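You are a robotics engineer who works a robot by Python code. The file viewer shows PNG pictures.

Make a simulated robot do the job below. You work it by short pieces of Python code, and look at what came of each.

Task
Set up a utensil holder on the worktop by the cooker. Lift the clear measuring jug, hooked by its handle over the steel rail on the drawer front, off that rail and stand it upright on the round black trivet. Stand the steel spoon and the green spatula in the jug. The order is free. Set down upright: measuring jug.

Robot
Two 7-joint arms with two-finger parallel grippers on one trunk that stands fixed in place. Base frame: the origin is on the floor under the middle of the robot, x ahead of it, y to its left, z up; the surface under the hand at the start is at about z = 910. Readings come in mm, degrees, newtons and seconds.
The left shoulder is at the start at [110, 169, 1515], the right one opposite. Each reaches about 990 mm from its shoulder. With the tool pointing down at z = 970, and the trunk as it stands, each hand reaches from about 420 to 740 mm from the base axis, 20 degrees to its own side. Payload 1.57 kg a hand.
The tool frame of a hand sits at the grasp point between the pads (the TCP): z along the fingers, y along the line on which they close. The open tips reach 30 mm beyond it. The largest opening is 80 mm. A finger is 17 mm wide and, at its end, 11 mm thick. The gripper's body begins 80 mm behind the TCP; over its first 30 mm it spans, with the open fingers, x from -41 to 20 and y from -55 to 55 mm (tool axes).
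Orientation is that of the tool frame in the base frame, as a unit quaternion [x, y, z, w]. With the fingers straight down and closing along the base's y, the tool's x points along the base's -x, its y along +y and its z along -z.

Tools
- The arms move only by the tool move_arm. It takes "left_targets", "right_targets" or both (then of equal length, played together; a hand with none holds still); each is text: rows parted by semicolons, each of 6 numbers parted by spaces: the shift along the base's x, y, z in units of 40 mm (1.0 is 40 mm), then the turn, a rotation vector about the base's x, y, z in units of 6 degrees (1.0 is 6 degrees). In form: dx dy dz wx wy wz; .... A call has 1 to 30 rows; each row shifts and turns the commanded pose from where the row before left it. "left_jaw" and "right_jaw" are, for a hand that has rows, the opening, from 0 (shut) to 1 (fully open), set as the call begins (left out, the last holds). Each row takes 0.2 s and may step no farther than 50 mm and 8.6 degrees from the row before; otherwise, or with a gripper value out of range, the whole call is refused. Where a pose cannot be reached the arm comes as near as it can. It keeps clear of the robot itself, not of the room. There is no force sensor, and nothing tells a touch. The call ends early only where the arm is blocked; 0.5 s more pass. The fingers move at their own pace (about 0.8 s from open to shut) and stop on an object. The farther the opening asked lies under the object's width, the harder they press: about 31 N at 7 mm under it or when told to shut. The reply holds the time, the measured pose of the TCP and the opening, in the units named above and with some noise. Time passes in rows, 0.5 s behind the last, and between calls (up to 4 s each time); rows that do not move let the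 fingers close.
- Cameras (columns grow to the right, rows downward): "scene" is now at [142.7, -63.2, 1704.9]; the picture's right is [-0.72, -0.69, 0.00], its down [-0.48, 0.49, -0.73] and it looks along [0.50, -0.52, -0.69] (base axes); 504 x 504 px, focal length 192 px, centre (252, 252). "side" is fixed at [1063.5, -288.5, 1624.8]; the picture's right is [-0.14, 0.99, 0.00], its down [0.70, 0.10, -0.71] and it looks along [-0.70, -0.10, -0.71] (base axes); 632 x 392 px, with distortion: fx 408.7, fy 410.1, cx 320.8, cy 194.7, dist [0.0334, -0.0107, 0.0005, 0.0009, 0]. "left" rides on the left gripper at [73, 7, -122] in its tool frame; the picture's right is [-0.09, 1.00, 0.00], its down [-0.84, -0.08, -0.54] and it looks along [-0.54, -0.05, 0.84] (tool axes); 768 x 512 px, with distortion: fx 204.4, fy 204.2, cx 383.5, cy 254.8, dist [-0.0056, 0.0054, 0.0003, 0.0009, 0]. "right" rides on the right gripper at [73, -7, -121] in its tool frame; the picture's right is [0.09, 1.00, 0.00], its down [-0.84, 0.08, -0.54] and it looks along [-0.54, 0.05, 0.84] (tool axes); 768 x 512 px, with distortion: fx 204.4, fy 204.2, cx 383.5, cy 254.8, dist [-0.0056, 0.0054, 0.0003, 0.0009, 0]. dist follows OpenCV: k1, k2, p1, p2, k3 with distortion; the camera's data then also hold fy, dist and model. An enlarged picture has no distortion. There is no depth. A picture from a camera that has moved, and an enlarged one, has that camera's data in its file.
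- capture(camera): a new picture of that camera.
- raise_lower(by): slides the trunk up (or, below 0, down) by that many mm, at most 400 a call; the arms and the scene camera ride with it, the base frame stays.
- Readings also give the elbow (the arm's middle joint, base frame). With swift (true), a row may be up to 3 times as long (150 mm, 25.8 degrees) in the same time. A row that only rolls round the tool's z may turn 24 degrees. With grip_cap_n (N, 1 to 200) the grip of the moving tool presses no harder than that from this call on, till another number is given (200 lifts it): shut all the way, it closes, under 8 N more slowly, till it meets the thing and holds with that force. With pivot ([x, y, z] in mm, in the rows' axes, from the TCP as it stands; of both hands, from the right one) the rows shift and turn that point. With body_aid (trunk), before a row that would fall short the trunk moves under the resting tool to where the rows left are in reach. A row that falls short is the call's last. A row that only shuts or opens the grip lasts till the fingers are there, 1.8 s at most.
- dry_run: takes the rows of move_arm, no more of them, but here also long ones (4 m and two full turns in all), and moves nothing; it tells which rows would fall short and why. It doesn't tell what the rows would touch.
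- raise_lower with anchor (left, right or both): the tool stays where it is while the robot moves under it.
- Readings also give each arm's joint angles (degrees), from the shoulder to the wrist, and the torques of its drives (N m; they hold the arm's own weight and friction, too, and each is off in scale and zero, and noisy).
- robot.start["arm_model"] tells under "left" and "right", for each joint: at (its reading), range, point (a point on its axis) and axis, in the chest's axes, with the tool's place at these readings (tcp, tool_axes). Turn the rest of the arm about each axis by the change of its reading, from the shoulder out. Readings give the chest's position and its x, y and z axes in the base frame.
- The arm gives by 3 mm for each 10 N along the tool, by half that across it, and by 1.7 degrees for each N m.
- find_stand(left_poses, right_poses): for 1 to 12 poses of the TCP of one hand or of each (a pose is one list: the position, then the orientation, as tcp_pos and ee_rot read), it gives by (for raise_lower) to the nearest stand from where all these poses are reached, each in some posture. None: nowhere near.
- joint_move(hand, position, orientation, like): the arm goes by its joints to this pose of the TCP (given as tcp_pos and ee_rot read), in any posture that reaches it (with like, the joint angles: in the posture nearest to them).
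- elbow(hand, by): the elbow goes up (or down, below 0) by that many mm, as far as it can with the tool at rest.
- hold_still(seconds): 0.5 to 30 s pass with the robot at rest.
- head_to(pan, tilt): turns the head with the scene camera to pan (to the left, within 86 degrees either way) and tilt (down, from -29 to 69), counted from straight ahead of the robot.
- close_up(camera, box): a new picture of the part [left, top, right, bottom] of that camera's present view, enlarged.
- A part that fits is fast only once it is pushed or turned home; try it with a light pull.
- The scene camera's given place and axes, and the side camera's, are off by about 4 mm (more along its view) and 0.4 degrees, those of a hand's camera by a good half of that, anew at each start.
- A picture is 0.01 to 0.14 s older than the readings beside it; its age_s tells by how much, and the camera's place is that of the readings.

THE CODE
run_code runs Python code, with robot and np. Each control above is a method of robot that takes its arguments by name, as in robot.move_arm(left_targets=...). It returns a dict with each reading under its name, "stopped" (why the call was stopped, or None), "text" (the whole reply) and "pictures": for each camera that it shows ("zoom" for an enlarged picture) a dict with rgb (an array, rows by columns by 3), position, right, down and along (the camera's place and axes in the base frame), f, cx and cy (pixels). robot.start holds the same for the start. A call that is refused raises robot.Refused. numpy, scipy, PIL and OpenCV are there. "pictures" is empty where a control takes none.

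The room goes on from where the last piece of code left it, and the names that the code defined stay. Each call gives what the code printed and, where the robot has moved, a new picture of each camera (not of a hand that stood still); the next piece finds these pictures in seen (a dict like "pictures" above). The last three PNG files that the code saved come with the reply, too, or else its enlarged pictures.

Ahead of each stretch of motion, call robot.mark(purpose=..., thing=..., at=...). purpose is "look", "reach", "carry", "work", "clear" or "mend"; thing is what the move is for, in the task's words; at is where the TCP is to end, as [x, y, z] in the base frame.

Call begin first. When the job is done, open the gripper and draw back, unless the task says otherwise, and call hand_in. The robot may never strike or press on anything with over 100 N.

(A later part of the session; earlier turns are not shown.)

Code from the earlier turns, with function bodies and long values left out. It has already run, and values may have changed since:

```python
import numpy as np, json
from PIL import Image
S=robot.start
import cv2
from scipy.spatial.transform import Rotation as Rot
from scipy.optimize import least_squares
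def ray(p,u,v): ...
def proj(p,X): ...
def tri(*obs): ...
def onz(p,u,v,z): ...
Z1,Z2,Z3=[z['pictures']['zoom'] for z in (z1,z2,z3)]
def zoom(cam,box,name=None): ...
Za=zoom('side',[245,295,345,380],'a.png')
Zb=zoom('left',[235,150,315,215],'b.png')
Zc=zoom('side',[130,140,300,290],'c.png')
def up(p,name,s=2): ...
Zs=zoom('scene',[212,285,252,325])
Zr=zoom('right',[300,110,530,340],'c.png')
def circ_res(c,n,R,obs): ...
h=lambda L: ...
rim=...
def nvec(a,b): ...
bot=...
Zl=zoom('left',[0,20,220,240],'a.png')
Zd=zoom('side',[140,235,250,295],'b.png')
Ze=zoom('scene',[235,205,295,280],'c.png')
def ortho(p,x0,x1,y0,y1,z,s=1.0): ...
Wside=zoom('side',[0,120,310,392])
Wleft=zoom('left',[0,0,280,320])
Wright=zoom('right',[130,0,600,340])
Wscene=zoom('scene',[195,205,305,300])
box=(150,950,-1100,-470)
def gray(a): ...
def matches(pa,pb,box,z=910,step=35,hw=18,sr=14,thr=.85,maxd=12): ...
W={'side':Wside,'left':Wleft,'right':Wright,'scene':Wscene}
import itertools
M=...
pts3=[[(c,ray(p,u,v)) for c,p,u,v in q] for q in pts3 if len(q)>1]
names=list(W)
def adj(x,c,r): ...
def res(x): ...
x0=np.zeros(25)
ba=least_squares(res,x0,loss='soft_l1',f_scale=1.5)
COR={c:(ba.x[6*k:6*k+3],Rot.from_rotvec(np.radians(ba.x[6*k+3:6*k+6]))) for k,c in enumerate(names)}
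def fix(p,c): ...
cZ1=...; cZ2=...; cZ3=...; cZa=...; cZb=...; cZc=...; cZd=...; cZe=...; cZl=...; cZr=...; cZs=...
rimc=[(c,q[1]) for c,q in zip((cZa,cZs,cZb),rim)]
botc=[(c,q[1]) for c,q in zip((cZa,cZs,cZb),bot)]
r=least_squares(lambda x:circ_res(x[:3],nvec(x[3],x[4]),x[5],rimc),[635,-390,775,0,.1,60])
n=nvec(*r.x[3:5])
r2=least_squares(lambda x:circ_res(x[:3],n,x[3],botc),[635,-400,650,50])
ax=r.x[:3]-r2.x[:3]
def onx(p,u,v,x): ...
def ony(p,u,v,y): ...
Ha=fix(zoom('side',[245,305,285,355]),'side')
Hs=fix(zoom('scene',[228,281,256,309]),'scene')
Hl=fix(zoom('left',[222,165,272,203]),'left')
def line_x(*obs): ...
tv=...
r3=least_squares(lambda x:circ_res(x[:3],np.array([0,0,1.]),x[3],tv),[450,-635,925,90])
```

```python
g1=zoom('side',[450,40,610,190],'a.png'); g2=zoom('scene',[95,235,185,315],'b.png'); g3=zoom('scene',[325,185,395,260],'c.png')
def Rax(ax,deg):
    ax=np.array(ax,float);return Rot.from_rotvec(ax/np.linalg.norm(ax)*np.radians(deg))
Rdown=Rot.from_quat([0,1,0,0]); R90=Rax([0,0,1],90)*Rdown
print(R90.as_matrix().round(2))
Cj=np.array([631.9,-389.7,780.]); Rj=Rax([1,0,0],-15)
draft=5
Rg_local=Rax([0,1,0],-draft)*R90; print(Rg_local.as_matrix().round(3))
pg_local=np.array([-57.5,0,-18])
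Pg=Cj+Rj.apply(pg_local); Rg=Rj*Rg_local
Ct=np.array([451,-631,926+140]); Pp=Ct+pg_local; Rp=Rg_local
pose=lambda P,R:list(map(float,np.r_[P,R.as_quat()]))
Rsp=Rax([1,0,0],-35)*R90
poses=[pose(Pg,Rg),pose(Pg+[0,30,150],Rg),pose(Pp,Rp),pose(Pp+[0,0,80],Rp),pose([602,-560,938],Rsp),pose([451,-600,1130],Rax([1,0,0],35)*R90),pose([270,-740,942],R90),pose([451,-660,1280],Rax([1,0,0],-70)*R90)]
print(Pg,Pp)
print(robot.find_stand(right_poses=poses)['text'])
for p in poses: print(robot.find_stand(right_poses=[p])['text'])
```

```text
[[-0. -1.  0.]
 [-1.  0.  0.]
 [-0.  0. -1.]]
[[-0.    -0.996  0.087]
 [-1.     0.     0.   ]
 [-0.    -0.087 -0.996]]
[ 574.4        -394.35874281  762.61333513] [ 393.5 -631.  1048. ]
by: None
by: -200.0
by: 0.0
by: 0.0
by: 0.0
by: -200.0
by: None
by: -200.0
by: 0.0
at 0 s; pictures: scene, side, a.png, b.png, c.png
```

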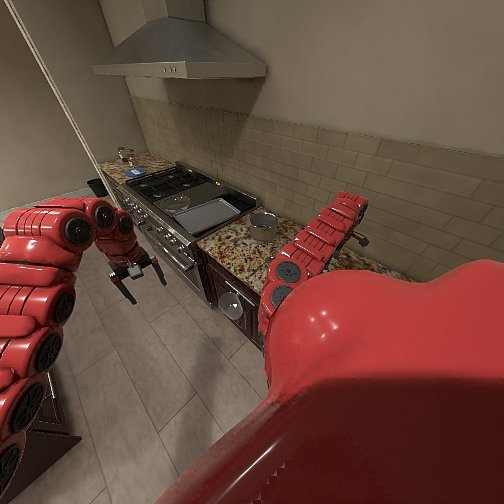

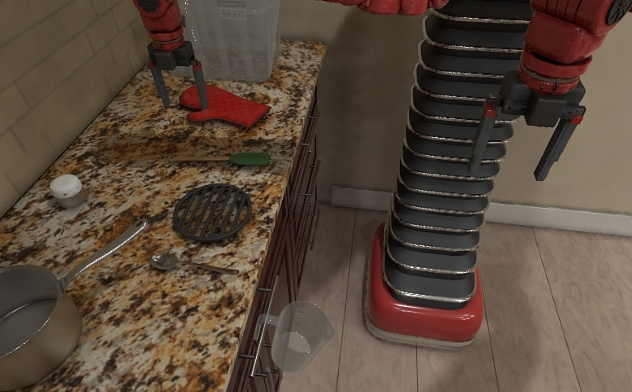

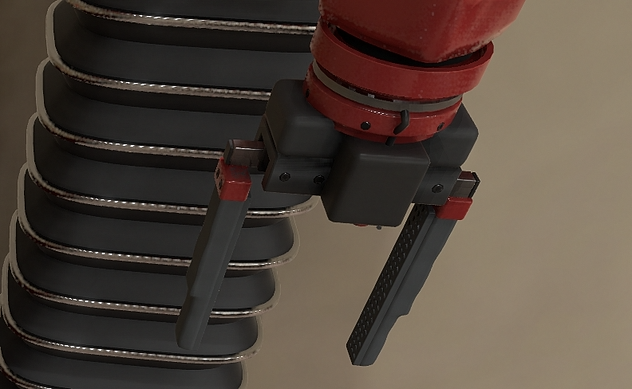

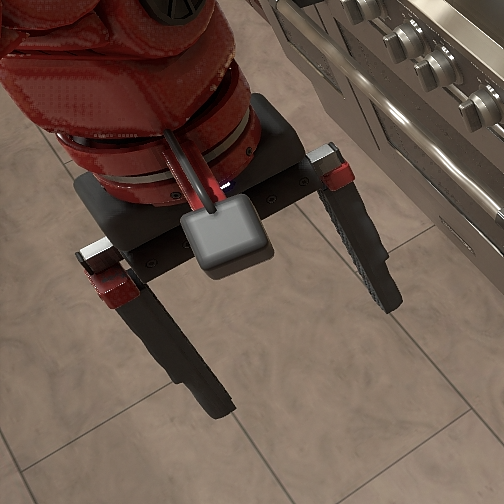

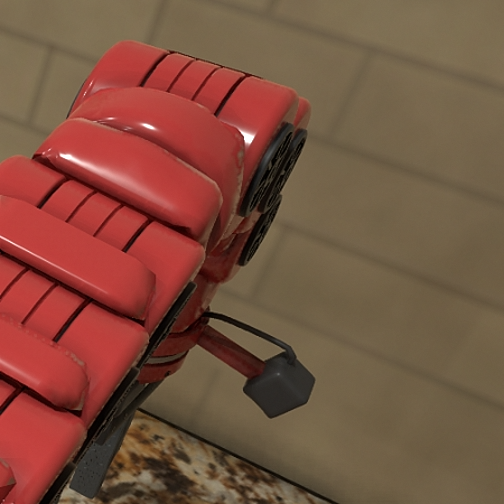

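```python
AM=S['arm_model']['right']
q0=np.array(AM['at']);lo,hi=np.array(AM['range']).T;PT=np.array(AM['point']);AX=np.array(AM['axis'])
chestP=np.array(S['chest position']);chestA=np.array(S['chest axes']).T
def fk(q,dz=0,full=False):
    R=np.eye(3);t=np.zeros(3);js=[]
    for i in range(7):
        js.append(chestA@(R@PT[i]+t)+chestP+[0,0,dz])
        Ri=cv2.Rodrigues(AX[i]*np.radians(q[i]-q0[i]))[0]
        t=t+R@(PT[i]-Ri@PT[i]);R=R@Ri
    P=chestA@(R@np.array(AM['tcp'])+t)+chestP+[0,0,dz];Rm=chestA@R@np.array(AM['tool_axes']).T
    return (P,Rm,js) if full else (P,Rm)
print(fk(q0))
mult=np.linalg.norm(AX,axis=1)
def ik(P,R,dz,qs,w=.02):
    Rm=R.as_matrix()
    def f(q):
        p,r=fk(q,dz);return np.r_[p-P,cv2.Rodrigues(r@Rm.T)[0].ravel()*200,w*(q-qs)*mult]
    s=least_squares(f,np.clip(qs,lo+.01,hi-.01),bounds=(lo,hi));return s.x,np.linalg.norm(s.fun[:6])
for dz in(-150,-200,-250,-300):
    print(dz);q=q0
    for p in poses:
        q,e=ik(np.array(p[:3]),Rot.from_quat(p[3:]),dz,q);print('  ',q.round(0),round(e,1),fk(q,dz,True)[2][3].round(0))
```

```text
(array([ 287.81197, -713.10823, 1128.82032]), array([[-1.00001161e+00,  3.94330000e-04,  1.59916000e-03],
       [ 4.07310000e-04,  1.00000357e+00, -4.01720000e-04],
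       [-1.60000000e-03, -4.00000000e-04, -1.00001518e+00]]))
-150
   [ -11.   26.   20.   -8.   -6.  -12. -114.] 0.0 [ 500. -272. 1153.]
   [ -34.   37.   36.   -9.  -37.  -17. -109.] 3.0 [ 455. -235. 1275.]
   [   4.   37.   36.    4.  -16.  -37. -171.] 1.2 [ 343. -433. 1275.]
   [   3.   37.   34.    7.  -21.  -39. -171.] 39.3 [ 362. -423. 1280.]
   [ -18.   24.   30.    6.  -12.  -28. -128.] 0.0 [ 464. -290. 1140.]
   [  64.   37.   -2.   -3.   27.  -39. -138.] 53.7 [ 278. -532. 1332.]
   [  80.   32.   -6.   -3.    2.  -29. -158.] 0.0 [ 203. -575. 1254.]
   [  72.   28.  -36.   17.  -85.  -35. -157.] 0.0 [ 374. -360. 1193.]
-200
   [ -18.   29.   26.   -9.  -11.  -13. -117.] 0.0 [ 490. -266. 1147.]
   [ -37.   37.   36.   -5.  -34.  -24. -116.] 27.5 [ 458. -214. 1225.]
   [   4.   37.   35.    6.  -18.  -39. -171.] 17.6 [ 353. -429. 1228.]
   [  -0.   37.   33.    9.  -26.  -39. -172.] 72.7 [ 380. -407. 1232.]
   [ -20.   26.   31.    7.  -15.  -30. -132.] 0.0 [ 465. -287. 1112.]
   [  76.   37.   -9.   -1.   40.  -39. -129.] 81.2 [ 246. -538. 1278.]
   [  89.   33.  -13.   -0.    4.  -32. -154.] 0.0 [ 185. -565. 1216.]
   [  80.   34.  -36.   15.  -68.  -37. -148.] 0.1 [ 345. -393. 1194.]
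-250
   [ -25.   32.   32.   -9.  -20.  -15. -117.] 0.0 [ 473. -259. 1136.]
   [ -40.   37.   36.    0.  -34.  -31. -124.] 38.5 [ 460. -197. 1175.]
   [   2.   37.   34.    8.  -23.  -39. -172.] 53.1 [ 369. -417. 1181.]
   [  -2.   37.   32.   11.  -33.  -39. -172.] 102.7 [ 399. -392. 1187.]
   [ -19.   27.   31.    9.  -19.  -32. -137.] 0.0 [ 470. -286. 1081.]
   [  85.   37.  -13.    2.   51.  -39. -120.] 107.8 [ 215. -541. 1224.]
   [  92.   34.  -14.    2.    6.  -36. -153.] 0.0 [ 177. -561. 1177.]
   [  77.   37.  -31.   14.  -57.  -39. -149.] 0.0 [ 345. -408. 1188.]
-300
   [ -29.   37.   35.   -9.  -34.  -17. -114.] 0.0 [ 453. -256. 1124.]
   [ -42.   37.   36.    5.  -35.  -36. -132.] 37.4 [ 460. -182. 1125.]
   [  -1.   37.   33.   10.  -29.  -39. -172.] 85.1 [ 387. -401. 1134.]
   [  -2.   37.   29.   12.  -41.  -39. -172.] 129.9 [ 417. -381. 1144.]
   [ -16.   29.   28.   11.  -25.  -35. -142.] 0.0 [ 478. -290. 1049.]
   [  90.   37.  -14.    4.   61.  -39. -110.] 131.1 [ 192. -544. 1172.]
   [  90.   35.  -12.    3.    7.  -39. -153.] 0.0 [ 177. -560. 1147.]
   [  51.   37.  -16.   17.  -65.  -39. -170.] 0.1 [ 416. -399. 1163.]
at 0 s; pictures: none, as the robot has not moved
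```

```python
Rm90=Rax([0,0,1],-90)*Rdown
Rg_local=Rax([0,1,0],-draft)*Rm90
Rg=Rj*Rg_local;Rp=Rg_local
def ikm(P,R,dz):
    # best margin solution
    Rm=R.as_matrix();mid=(lo+hi)/2;hw=(hi-lo)/2;best=None
    for qs in([20,28,15,0,0,-25,0],[60,28,-15,0,20,-25,0],[-10,28,25,0,-20,-25,60]):
        def f(q):
            p,r=fk(q,dz);return np.r_[p-P,cv2.Rodrigues(r@Rm.T)[0].ravel()*200,2*((q-mid)/hw)**5]
        s=least_squares(f,np.array(qs,float),bounds=(lo,hi))
        if best is None or s.cost<best.cost:best=s
    return best.x,np.linalg.norm(best.fun[:6])
base=np.array([451,-631,930.])
def upose(L,lam,phi,yaw,foot,head_plus):
    # utensil gripped L from its head end, leaning lam, grip tilt phi
    if head_plus: R=Rax([0,0,1],yaw)*Rax([1,0,0],-(90-lam))*Rax([1,0,0],phi)*Rm90;u=Rax([0,0,1],yaw).apply([0,-np.sin(np.radians(lam)),np.cos(np.radians(lam))])
    else: R=Rax([0,0,1],yaw)*Rax([1,0,0],(90-lam))*Rax([1,0,0],-phi)*Rm90;u=Rax([0,0,1],yaw).apply([0,np.sin(np.radians(lam)),np.cos(np.radians(lam))])
    return base+foot+u*L-R.apply([0,0,26]),R
K={'jug grasp':(Pg,Rg),'unhooked':(Pg+[0,30,120],Rg),'over':(Pp+[60,100,45],Rp),'place':(Pp,Rp),'above':(Pp+[0,0,65],Rp),
'spoon0':(np.array([602,-560,941]),Rm90),'spoon20':(np.array([602,-552,940]),Rax([1,0,0],-20)*Rm90),'spat':(np.array([272,-750,942]),Rax([0,0,1],9)*Rm90)}
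for yaw in(-70,-90,-120):
    P,R=upose(160,20,20,yaw,[0,0,0],False);K[f'spoon in {yaw}']=(P,R);K[f'spoon up {yaw}']=(P+[0,0,160],R)
P,R=upose(210,20,0,9,[0,0,0],True);K['spat in']=(P,R);K['spat up']=(P+[0,0,180],R)
dzs=(0,-60,-100,-140,-180)
for k,(P,R) in K.items():
    out=[ikm(P,R,dz) for dz in dzs]
    print(k,P.round(0),[round(e) for q,e in out],out[2][0].round(0))
```

```text
jug grasp [ 574. -394.  763.] [8, 0, 0, 0, 0] [ -9.  23.  18.  -5.   1. -13.  66.]
unhooked [ 574. -364.  883.] [0, 0, 0, 0, 0] [ 45.  30. -26. -10. -19. -17. 109.]
over [ 454. -531. 1093.] [0, 0, 0, 0, 21] [101.  37. -36.   3.  23. -35.  67.]
place [ 394. -631. 1048.] [0, 0, 0, 0, 0] [100.  33. -29.   2.  12. -33.  50.]
above [ 394. -631. 1113.] [0, 0, 0, 0, 22] [100.  35. -28.   4.  18. -37.  52.]
spoon0 [ 602 -560  941] [26, 13, 7, 3, 1] [ 30.  26.   4.   6.   2. -34.  52.]
spoon20 [ 602 -552  940] [0, 0, 0, 0, 0] [ -1.  27.  21.   1. -10. -26.  52.]
spat [ 272 -750  942] [9, 0, 0, 0, 0] [ 61.  30.   8.  -1.   0. -29.   4.]
spoon in -70 [ 484. -619. 1097.] [0, 0, 0, 0, 0] [101.  29. -22.   3.  47. -29. 107.]
spoon up -70 [ 484. -619. 1257.] [0, 0, 0, 0, 0] [ 93.  34. -15.   7.  59. -35. 127.]
spoon in -90 [ 486. -631. 1097.] [0, 0, 0, 0, 0] [111.  32. -30.   0.  46. -22. 121.]
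spoon up -90 [ 486. -631. 1257.] [0, 0, 0, 0, 0] [104.  33. -25.  11.  45. -33. 151.]
spoon in -120 [ 481. -648. 1097.] [0, 0, 10, 18, 18] [113.  37. -36.  -3.  40. -13. 155.]
spoon up -120 [ 481. -648. 1257.] [19, 19, 26, 33, 34] [116.  37. -33.   9.  33. -26. 172.]
spat in [ 458. -678. 1136.] [1, 9, 19, 43, 0] [ 71.  37. -36. -17. -76. -18. 146.]
spat up [ 458. -678. 1316.] [0, 0, 0, 0, 0] [ 58.  27. -26.  24. -74. -34.  -2.]
at 0 s; pictures: none, as the robot has not moved
```

```python
from scipy.interpolate import CubicSpline, PchipInterpolator
from scipy.spatial.transform import RotationSpline, Slerp
state={'last':S}
CMD=[np.array(S['right_tcp_pos']),Rot.from_quat(S['right_ee_rot'])]
def bez(pts,s):
    pts=[np.array(p,float) for p in pts]
    while len(pts)>1: pts=[(1-s)*a+s*b for a,b in zip(pts,pts[1:])]
    return pts[0]
def sm(s,a=0,b=1):
    t=np.clip((s-a)/(b-a),0,1);return t*t*(3-2*t)
def slerp(Ra,Rb,t): return Rot.from_rotvec((Rb*Ra.inv()).as_rotvec()*t)*Ra
def sample(fn,vmax=40,wmax=7,ramp=2.5,N=300):
    ss=np.linspace(0,1,N+1);ps=[fn(s) for s in ss]
    c=np.r_[0,np.cumsum([max(np.linalg.norm(b[0]-a[0])/vmax,np.degrees((b[1]*a[1].inv()).magnitude())/wmax)+1e-9 for a,b in zip(ps,ps[1:])])]
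    n=int(np.ceil(c[-1]+ramp-1)); n=max(n,1)
    v=np.array([min(1,(i+.75)/ramp,(n-i-.25)/ramp) for i in range(n)])
    while v.sum()<c[-1]:
        n+=1;v=np.array([min(1,(i+.75)/ramp,(n-i-.25)/ramp) for i in range(n)])
    t=np.cumsum(v)/v.sum()*c[-1]
    return [fn(float(np.interp(x,c,ss))) for x in t]
def rows(ps,start=None):
    a=start or CMD;out=[]
    for b in ps:
        out.append(' '.join(f'{x:.4f}' for x in np.r_[(b[0]-a[0])/40,np.degrees((b[1]*a[1].inv()).as_rotvec())/6]));a=b
    return '; '.join(out)
def show(r):
    print('stopped',r['stopped'],'t',r['time_s'],'tcp',r['right_tcp_pos'],'open',r['right_opening'],'q',r['right_joint angles'],'elbow',r['right_elbow'],'tq',r['right_joint torques'])
    print(' err',(np.array(r['right_tcp_pos'])-CMD[0]).round(1),np.degrees((Rot.from_quat(r['right_ee_rot'])*CMD[1].inv()).as_rotvec()).round(1),'chest',r['chest position'])
def go(ps,jaw=None,**k):
    if jaw is not None:k['right_jaw']=jaw
    r=robot.move_arm(right_targets=rows(ps),**k);CMD[:]=[np.array(ps[-1][0],float),ps[-1][1]];state['last']=r;show(r)
    if r['stopped']:print(r['text'])
    return r
def dry(ps,start=None): print(len(ps),robot.dry_run(right_targets=rows(ps,start))['text'])
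tz=Rg.apply([0,0,1]);Ppre=Pg-tz*85
robot.mark(purpose='reach',thing='measuring jug',at=[float(x) for x in Pg.round()])
r=robot.raise_lower(by=-100);CMD[:]=[np.array(r['right_tcp_pos']),Rot.from_quat(r['right_ee_rot'])];show(r)
P0,R0=CMD
path=sample(lambda s:(bez([P0,P0+[90,130,10],Ppre-tz*170,Ppre],s),slerp(R0,Rg,sm(s,0,.85))))
dry(path+[(Pg,Rg)])
print(np.array([p for p,_ in path]).round(0))
```

```text
stopped None t 1.8 tcp [290.9, -714.6, 1027.6] open 80.0 q [30.8, 33.6, 27.4, 0.3, -8.9, -32.5, -86.3] elbow [276.3, -518.5, 1304.0] tq [-0.49, 11.87, -0.26, 6.34, 0.02, -0.08, -0.1]
 err [0. 0. 0.] [0. 0. 0.] chest [3.9, -2.4, 1327.1]
20 right hand would fall short: row 3, 4, 5, 6, 7, 8, 9, 10, 11, 12, 13, 14, 15, 16, 17, 18, 19, 20 (row 3: joint 3 at its end (1 is at the shoulder); short by 19.0 mm and 2.0 degrees; another posture of the arm reaches the last pose; with body_aid the robot looks for a place from which the rows are in reach)
[[ 297. -705. 1028.]
 [ 313. -683. 1029.]
 [ 334. -652. 1029.]
 [ 355. -622. 1028.]
 [ 373. -596. 1026.]
 [ 390. -572. 1023.]
 [ 405. -550. 1019.]
 [ 420. -529. 1015.]
 [ 435. -509. 1010.]
 [ 449. -489. 1005.]
 [ 464. -470.  998.]
 [ 478. -450.  990.]
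 [ 494. -431.  979.]
 [ 510. -411.  966.]
 [ 529. -390.  945.]
 [ 547. -374.  916.]
 [ 560. -367.  881.]
 [ 566. -370.  855.]
 [ 567. -372.  844.]]
at 2 s; pictures: scene, right, left, side
```

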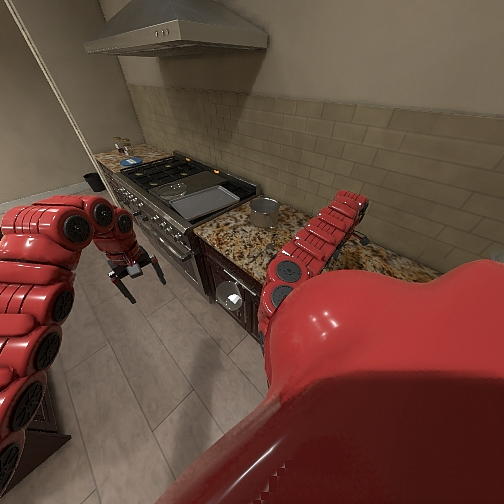

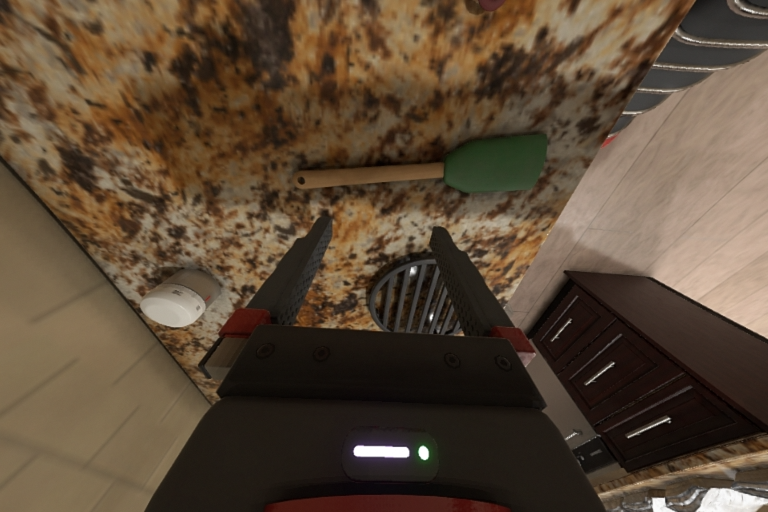

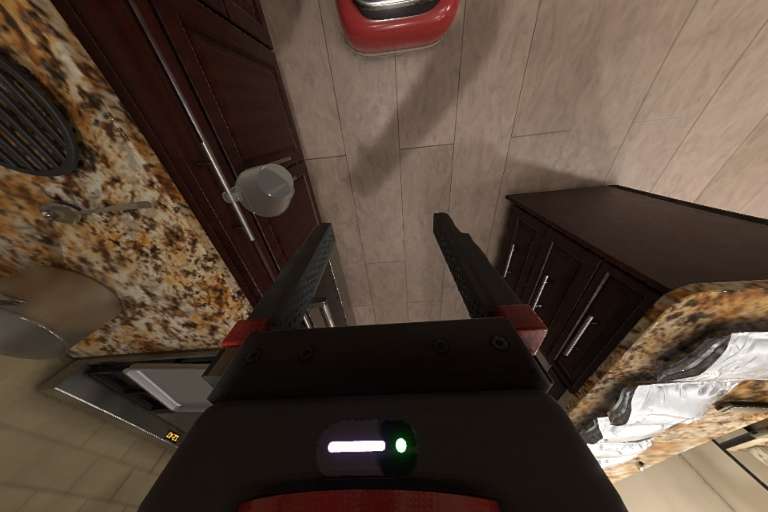

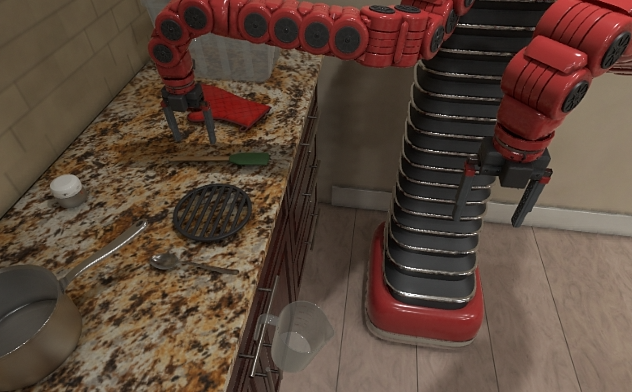

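```python
dz=-101
def scan(P,R,dz=-101):
    Rm=R.as_matrix();out=[]
    for q1 in range(-40,125,10):
        best=None
        for qs in([28,25,0,-10,-25,0],[28,-25,0,20,-25,60],[20,0,15,0,-25,60]):
            def f(q):
                p,r=fk(np.r_[q1,q],dz);return np.r_[p-P,cv2.Rodrigues(r@Rm.T)[0].ravel()*200]
            s=least_squares(f,np.array(qs,float),bounds=(lo[1:],hi[1:]),max_nfev=40)
            if best is None or s.cost<best.cost:best=s
        if best.cost<2: print('   ',q1,best.x.round(0),fk(np.r_[q1,best.x],dz,True)[2][3].round(0))
for k,(P,R) in {'row3':path[2],'pre':(Ppre,Rg),'grasp':(Pg,Rg),'high':(np.array([560,-400,1090]),Rp),'over':K['over'],'place':K['place']}.items():
    print(k);scan(P,R)
for c1 in ([170,70,0],[220,60,0]):
    pa=sample(lambda s:(bez([P0,P0+c1,Ppre-tz*150+[40,-60,0],Ppre],s),slerp(R0,Rg,sm(s,0,.85))))
    dry(pa+[(Pg,Rg)])
```

```text
row3
    90 [ 37. -20.  -7.  14. -26. -47.] [ 233. -518. 1361.]
    100 [ 36. -27.  -3.  14. -29. -42.] [ 208. -513. 1331.]
pre
    -30 [ 26.  33.  -7.   1. -15.  55.] [ 475. -231. 1220.]
    -20 [ 28.  26. -10. -10. -12.  66.] [ 495. -251. 1235.]
    -10 [ 29.  18. -12. -19. -10.  80.] [ 511. -262. 1243.]
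    0 [ 29.   9. -14. -27.  -9.  96.] [ 522. -266. 1246.]
    10 [ 29.  -0. -14. -32.  -9. 108.] [ 522. -268. 1246.]
    20 [ 29.  -8. -14. -32. -10. 113.] [ 511. -274. 1246.]
    30 [ 29. -16. -13. -29. -12. 114.] [ 493. -283. 1244.]
    40 [ 11. -25.  20. -56. -34.  56.] [ 381. -203. 1045.]
    50 [ 11. -31.  16. -62. -32.  61.] [ 375. -214. 1073.]
    60 [ 24. -33.  -4. -35. -22. 108.] [ 407. -321. 1197.]
grasp
    -30 [ 10.  30.   9.  37. -25.  75.] [ 390. -271. 1065.]
    -20 [ 20.  24.  -3.  14. -16.  58.] [ 471. -251. 1132.]
    -10 [ 23.  18.  -5.   2. -13.  65.] [ 490. -268. 1148.]
    0 [ 24.  11.  -7. -10. -12.  77.] [ 500. -280. 1156.]
    10 [ 24.   3.  -8. -21. -11.  90.] [ 502. -289. 1159.]
    20 [ 11.  -4.  19. -20. -34.  68.] [ 370. -259.  980.]
    30 [ 24. -12.  -7. -33. -14. 105.] [ 477. -307. 1154.]
    40 [ 22. -18.  -5. -36. -17. 105.] [ 452. -317. 1142.]
    50 [ 19. -23.  -0. -42. -21.  99.] [ 417. -319. 1116.]
high
    80 [ 37. -35.   3.  21. -34.  87.] [ 342. -388. 1325.]
over
place
    90 [ 37. -23.  -5.  19. -28.  43.] [ 248. -504. 1356.]
    100 [ 34. -29.   2.  13. -33.  50.] [ 221. -506. 1303.]
20 right hand would fall short: row 7, 8, 9, 10, 11, 12, 13, 14, 15, 16 (row 7: joint 3, 6 at its end (1 is at the shoulder); short by 26.0 mm and 7.0 degrees; another posture of the arm reaches the last pose; with body_aid the robot looks for a place from which the rows are in reach)
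20 every row is in reach
at 2 s; pictures: scene, side
```

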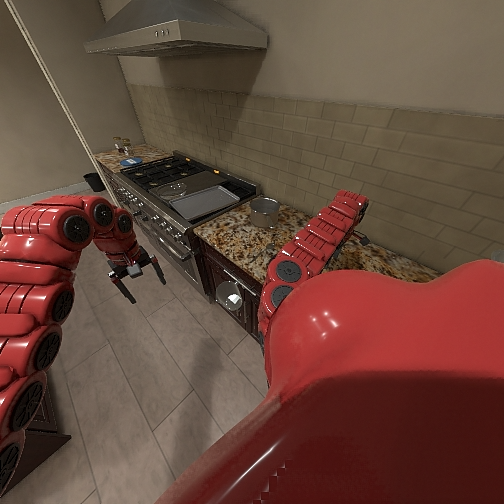

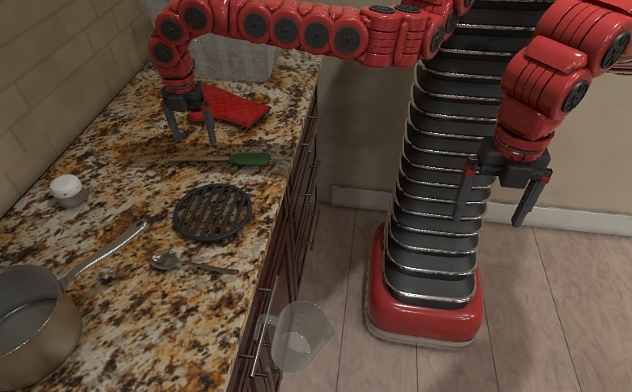

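```python
print(min(np.linalg.norm((p-[603,-688,0])[:2]) for p,_ in pa), np.array([p for p,_ in pa]).round(0)[8:])
r=go(pa,jaw=0.5)
```

```text
158.53128061584815 [[ 498. -565. 1002.]
 [ 511. -546.  996.]
 [ 524. -526.  989.]
 [ 535. -505.  981.]
 [ 545. -484.  971.]
 [ 555. -461.  958.]
 [ 564. -434.  940.]
 [ 571. -406.  913.]
 [ 572. -384.  881.]
 [ 569. -375.  856.]
 [ 567. -372.  844.]]
stopped None t 6.6 tcp [568.3, -372.0, 843.1] open 40.1 q [-12.2, 8.0, 29.1, 20.3, 39.4, -34.9, 89.0] elbow [349.2, -305.2, 1074.2] tq [-0.39, 10.66, 9.74, 3.35, -0.32, 0.03, -0.14]
 err [ 1.3  0.4 -1.3] [-0.   0.2  0.1] chest [3.9, -0.7, 1329.0]
at 7 s; pictures: scene, right, side
```

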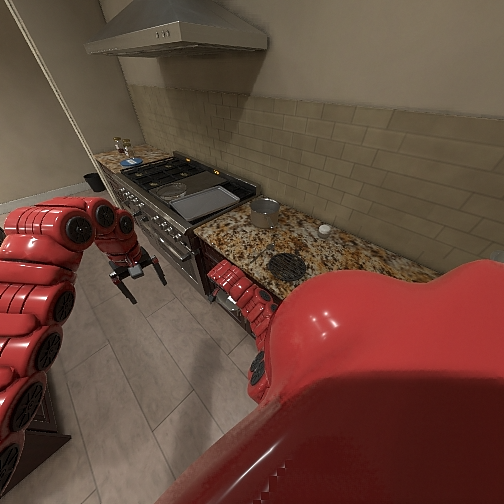

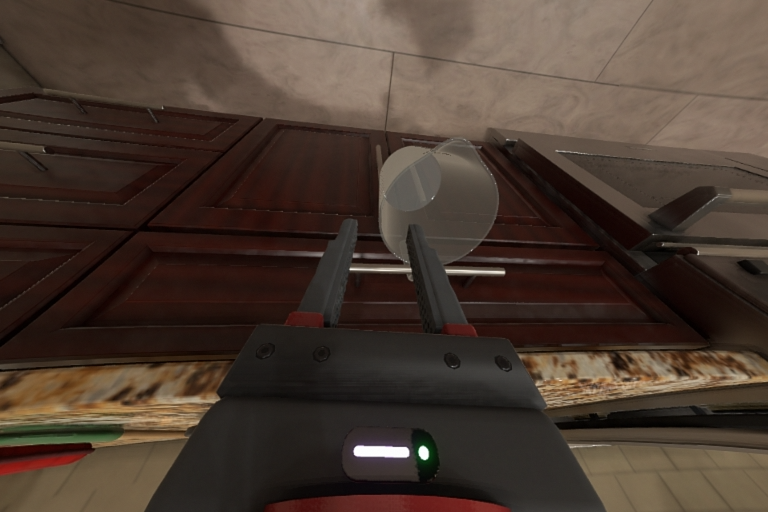

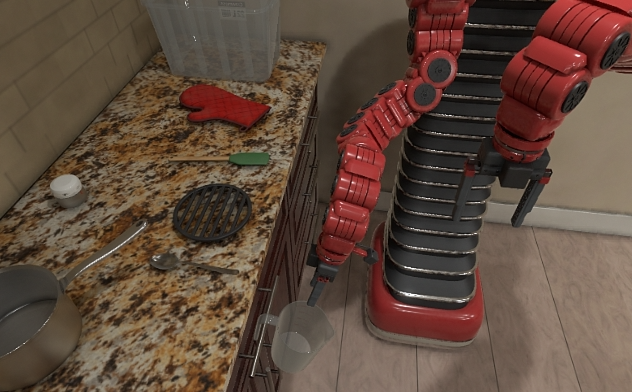

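```python
from PIL import ImageDraw
# hand camera correction in its own frame
pr0=S['pictures']['right'];B0=np.stack([pr0[k] for k in('right','down','along')],1)
HC_t=B0.T@COR['right'][0];HC_r=B0.T@COR['right'][1].as_rotvec()
def fixh(p):
    B=np.stack([p[k] for k in('right','down','along')],1);q=dict(p);q['position']=p['position']+B@HC_t;R=Rot.from_rotvec(B@HC_r)
    for k in('right','down','along'):q[k]=R.apply(p[k])
    return q
def circle(c,R,r,n=72):
    a=np.linspace(0,2*np.pi,n);return c+R.apply(np.stack([r*np.cos(a),r*np.sin(a),0*a],1))
def overlay(p,curves,name,s=2):
    im=Image.fromarray(p['rgb']);im=im.resize((im.width*s,im.height*s),Image.LANCZOS);d=ImageDraw.Draw(im)
    for c in curves:
        for u,v in proj(p,c)*s+(s-1)/2: d.ellipse([u-1.3,v-1.3,u+1.3,v+1.3],fill=(0,255,255))
    im.save(name)
def tips(r):
    P=np.array(r['right_tcp_pos']);R=Rot.from_quat(r['right_ee_rot']);o=r['right_opening']/2
    return P+R.apply([[x,y*o,z] for x in(-8.5,8.5) for y in(-1,1) for z in(30,20,10,0)])
def jugmodel(C,R): return [circle(C,R,60),circle(C+R.apply([0,0,-138.5]),R,47.5)]
h1=fixh(zoom('right',[310,120,530,300]));s1=fix(zoom('side',[245,250,385,385]),'side')
rail=np.array([[x,-475,780.5] for x in np.linspace(513,754,20)])
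overlay(h1,jugmodel(Cj,Rj)+[tips(r),rail],'a.png');overlay(s1,jugmodel(Cj,Rj)+[tips(r),rail],'b.png')
```

```text
at 7 s; pictures: a.png, b.png
```

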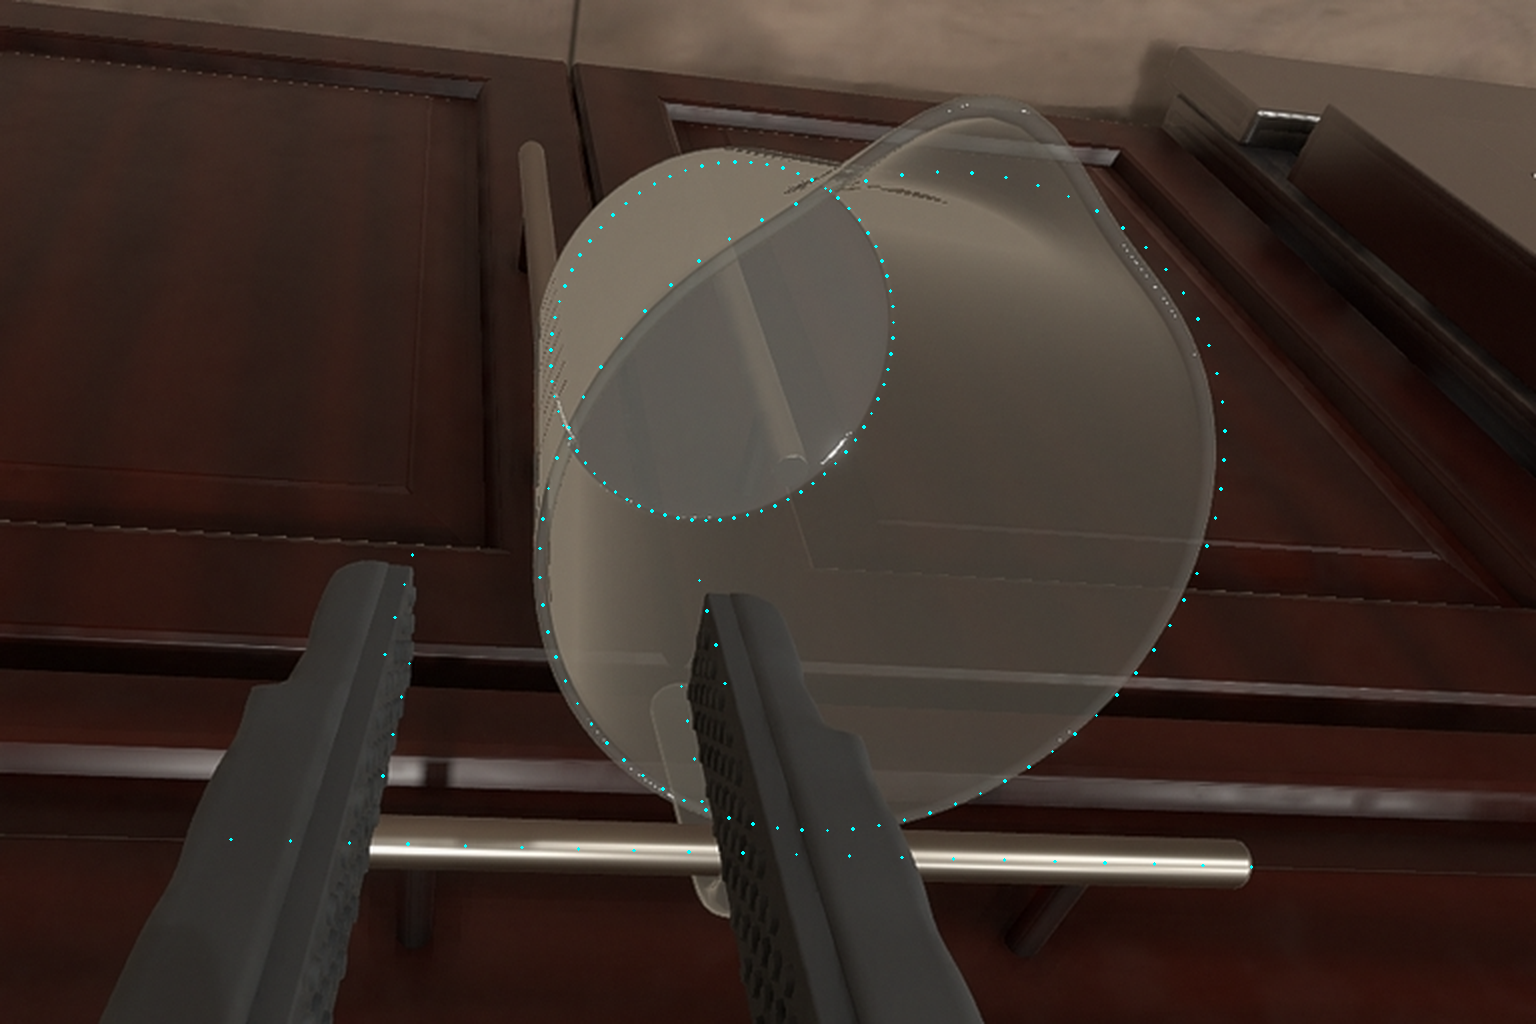

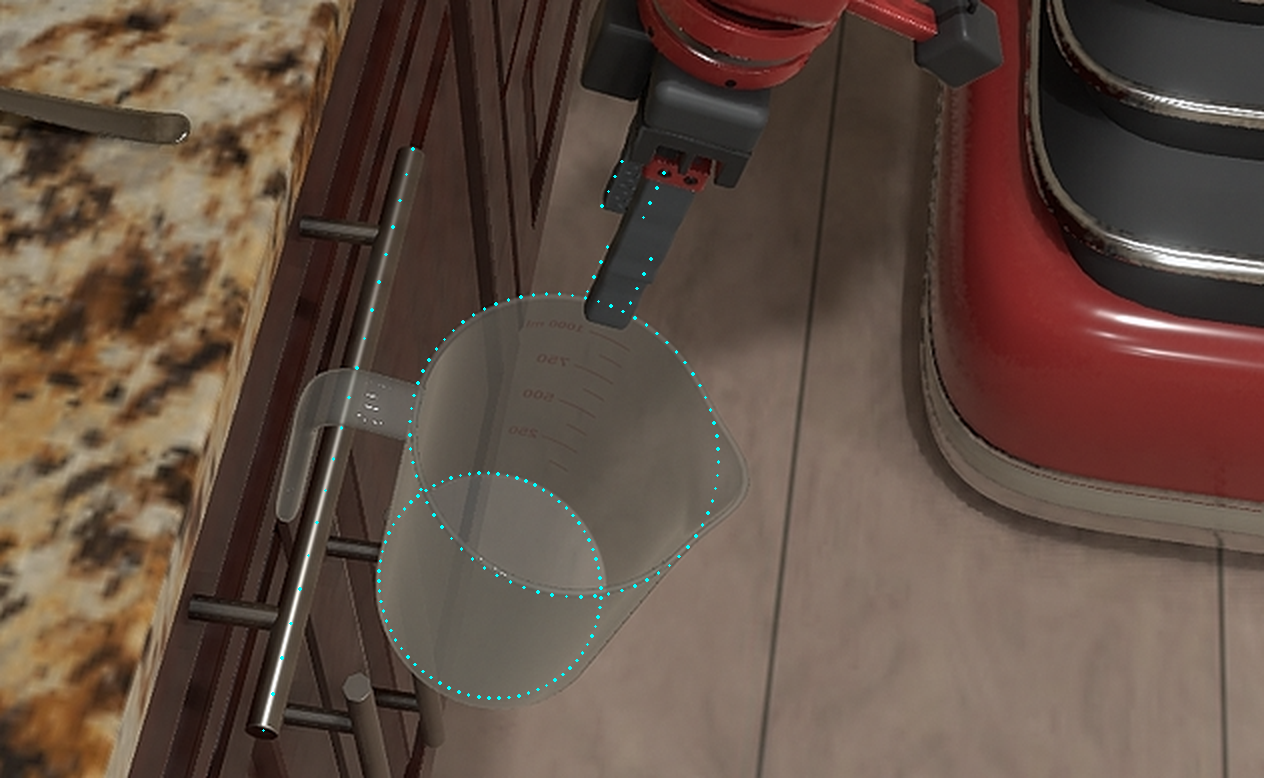

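```python
draft=4.2
Rg_local=Rax([0,1,0],-draft)*Rm90;Rg=Rj*Rg_local;Rp=Rg_local
Pg=Cj+Rj.apply([-57.5,0,-18])
def line(P1,R1=None,start=None,**k):
    P0,R0=start or CMD;P0=P0.copy();R1=R0 if R1 is None else R1
    return sample(lambda s:(P0+(np.array(P1)-P0)*s,slerp(R0,R1,s)),**k)
down=line(Pg,Rg,vmax=25)
un=sample(lambda s:(Pg+bez([[0,0,0],[0,0,30],[0,12,70],[0,24,115]],s),Rg),vmax=20)
print(np.array([p-Pg for p,_ in un]).round(1))
dry(down+un)
e=un[-1][0]
dry(down+un+line(e+[0,30,60],Rp,start=un[-1]))
```

```text
[[0.000e+00 1.000e-01 5.900e+00]
 [0.000e+00 1.400e+00 1.960e+01]
 [0.000e+00 4.700e+00 3.890e+01]
 [0.000e+00 9.000e+00 5.810e+01]
 [0.000e+00 1.380e+01 7.710e+01]
 [0.000e+00 1.890e+01 9.600e+01]
 [0.000e+00 2.250e+01 1.093e+02]
 [0.000e+00 2.400e+01 1.150e+02]]
14 every row is in reach
19 every row is in reach
at 7 s; pictures: scene, side
```

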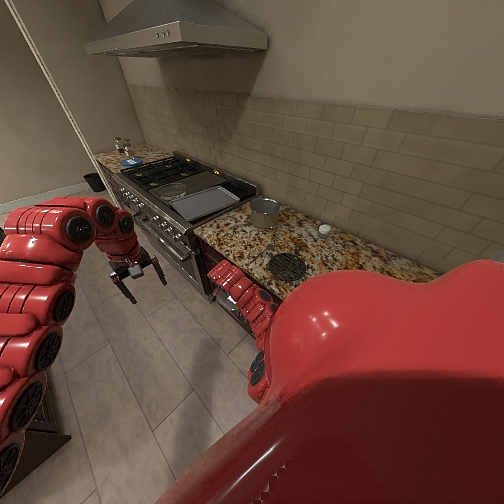

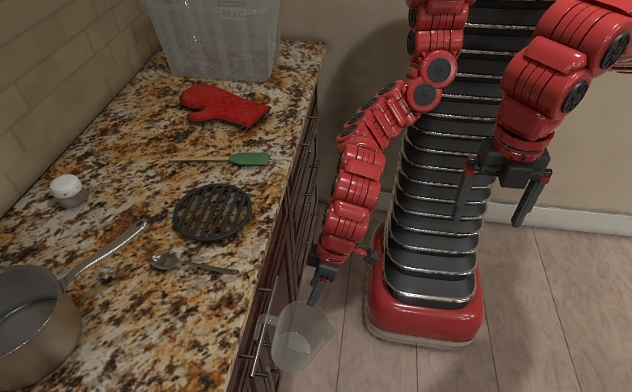

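```python
r=go(down)
r=go([tuple(CMD)],jaw=0.0)
h1=fixh(zoom('right',[290,60,620,330]));s1=fix(zoom('side',[245,270,365,385]),'side')
overlay(h1,jugmodel(Cj,Rj)+[tips(r),rail],'a.png',1);overlay(s1,jugmodel(Cj,Rj)+[tips(r),rail],'b.png')
```

```text
stopped None t 9.1 tcp [574.0, -392.9, 763.7] open 40.1 q [-19.2, 9.3, 26.1, 12.9, 30.3, -28.2, 79.4] elbow [364.7, -283.6, 1043.0] tq [-0.52, 10.18, 11.48, 3.81, -0.28, 0.16, -0.06]
 err [-0.4  1.5  1.1] [-0.1 -0.   0. ] chest [3.9, -0.7, 1328.9]
stopped None t 9.9 tcp [574.2, -393.6, 764.0] open 3.9 q [-19.3, 9.4, 26.1, 12.7, 30.1, -28.1, 79.1] elbow [367.3, -279.1, 1040.0] tq [0.02, 11.24, 13.35, 4.79, -0.58, 0.31, -0.15]
 err [-0.2  0.8  1.4] [0.  0.3 0.2] chest [4.2, -0.6, 1328.9]
at 10 s; pictures: scene, right, side, a.png, b.png
```

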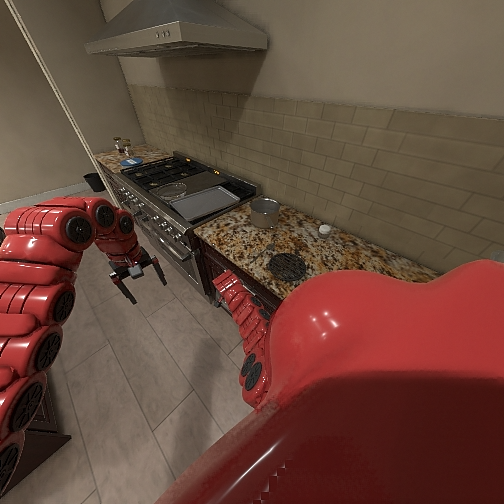

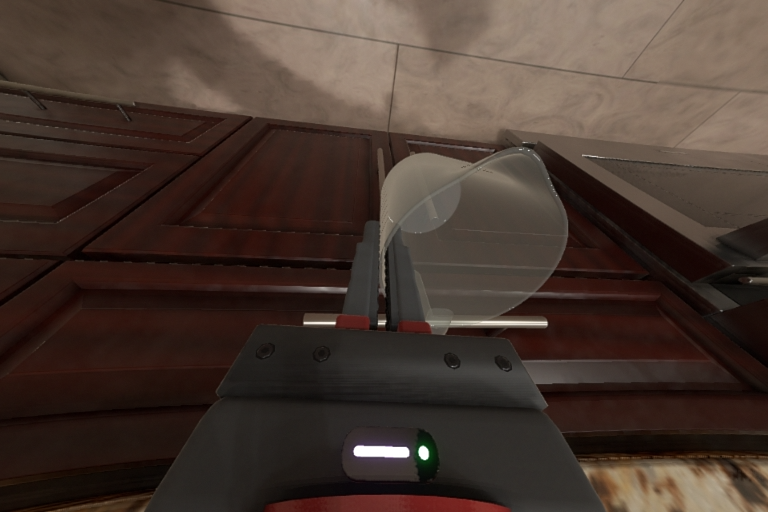

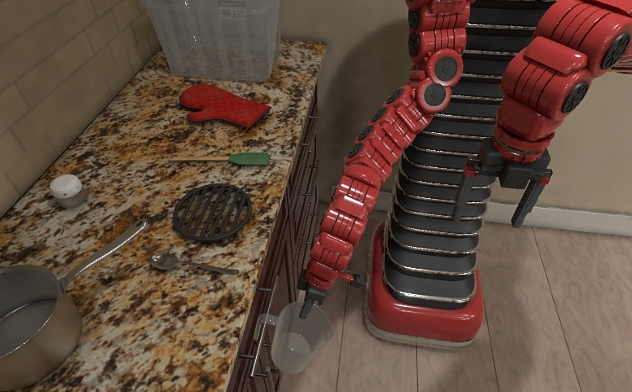

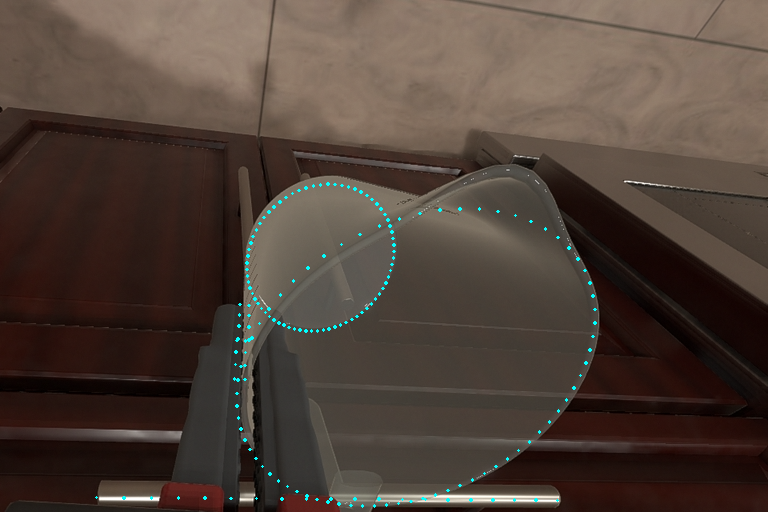

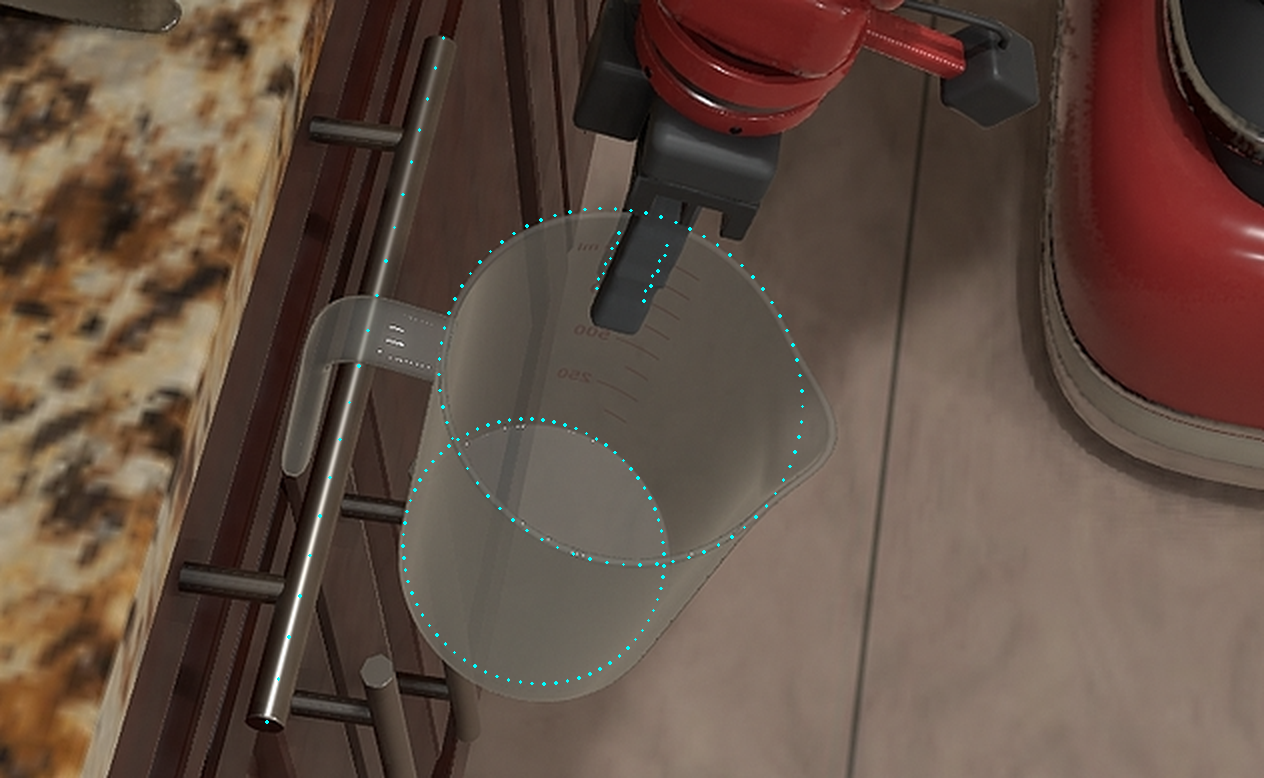

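```python
def unh(s):
    P=Pg+bez([[0,0,0],[0,0,45],[0,19,105],[0,42,175]],s)
    return P,slerp(Rg,Rp,sm(P[2]-Pg[2],100,175))
un=sample(unh,vmax=20,wmax=4)
# clearances of the hook in the y-z plane
hook=np.array([[0,-87,-108],[0,-95,-108],[0,-88,-35],[0,-97,-35],[0,-93,-18],[0,-82,-9]])
for P,R in un:
    Rjj=R*Rg_local.inv();C=P-Rjj.apply([-57.5,0,-18]);H=C+Rjj.apply(hook);rl=Rjj.inv().apply(np.array([C[0],-475,780.5])-C)
    print((P-Pg).round(0),'rail in jug',rl[1:].round(0),'tip',H[1,1:].round(0),'knee',H[3,1:].round(0),H[4,1:].round(0))
dry(un)
```

```text
[0. 0. 6.] rail in jug [-81. -27.] tip [-509.  706.] knee [-492.  777.] [-484.  792.]
[ 0.  1. 19.] rail in jug [-79. -40.] tip [-508.  720.] knee [-491.  791.] [-483.  806.]
[ 0.  4. 38.] rail in jug [-76. -60.] tip [-506.  739.] knee [-489.  810.] [-481.  825.]
[ 0.  7. 57.] rail in jug [-75. -79.] tip [-502.  758.] knee [-485.  829.] [-477.  844.]
[ 0. 12. 76.] rail in jug [-74. -98.] tip [-498.  776.] knee [-481.  847.] [-472.  863.]
[ 0. 17. 95.] rail in jug [ -74. -117.] tip [-493.  795.] knee [-476.  866.] [-467.  881.]
[  0.  22. 113.] rail in jug [ -77. -135.] tip [-486.  811.] knee [-470.  882.] [-462.  898.]
[  0.  27. 129.] rail in jug [ -87. -146.] tip [-476.  820.] knee [-466.  892.] [-459.  908.]
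[  0.  31. 142.] rail in jug [ -98. -153.] tip [-467.  825.] knee [-461.  898.] [-456.  915.]
[  0.  36. 157.] rail in jug [-111. -161.] tip [-457.  833.] knee [-456.  906.] [-451.  923.]
[  0.  40. 169.] rail in jug [-120. -170.] tip [-450.  842.] knee [-451.  916.] [-447.  932.]
[  0.  42. 175.] rail in jug [-123. -175.] tip [-447.  848.] knee [-449.  921.] [-445.  938.]
12 every row is in reach
at 10 s; pictures: scene, side
```

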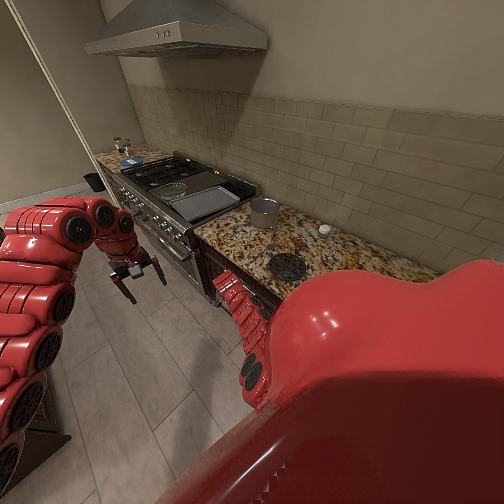

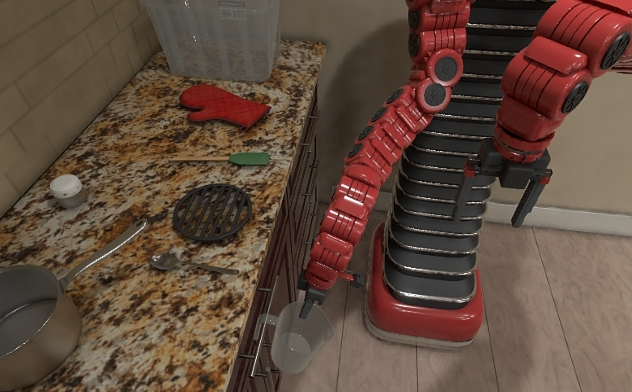

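```python
robot.mark(purpose='carry',thing='measuring jug',at=[394.,-631.,1048.])
r=go(un)
def jugnow(r,off=np.array([-58.5,0,-17.]),Rl=None):
    Rl=Rl or Rg_local
    R=Rot.from_quat(r['right_ee_rot'])*Rl.inv();return np.array(r['right_tcp_pos'])-R.apply(off),R
C,R=jugnow(r);print(C)
h1=fixh(zoom('right',[290,60,620,330]));s1=fix(zoom('side',[250,225,390,350]),'side')
overlay(h1,jugmodel(C,R)+[tips(r)],'a.png',1);overlay(s1,jugmodel(C,R)+[tips(r),rail],'b.png')
```

```text
stopped None t 13.5 tcp [574.0, -350.4, 939.5] open 3.9 q [-6.0, 12.5, 31.8, 20.4, 58.3, -39.8, 86.9] elbow [364.2, -336.2, 1144.6] tq [-0.75, 14.59, 9.17, 4.78, 0.0, 0.49, -0.05]
 err [-0.4  2.   1.9] [-0.3  0.5  0.1] chest [4.1, -2.7, 1333.8]
[ 632.63761223 -350.2337026   956.01825588]
at 13 s; pictures: scene, right, side, a.png, b.png
```

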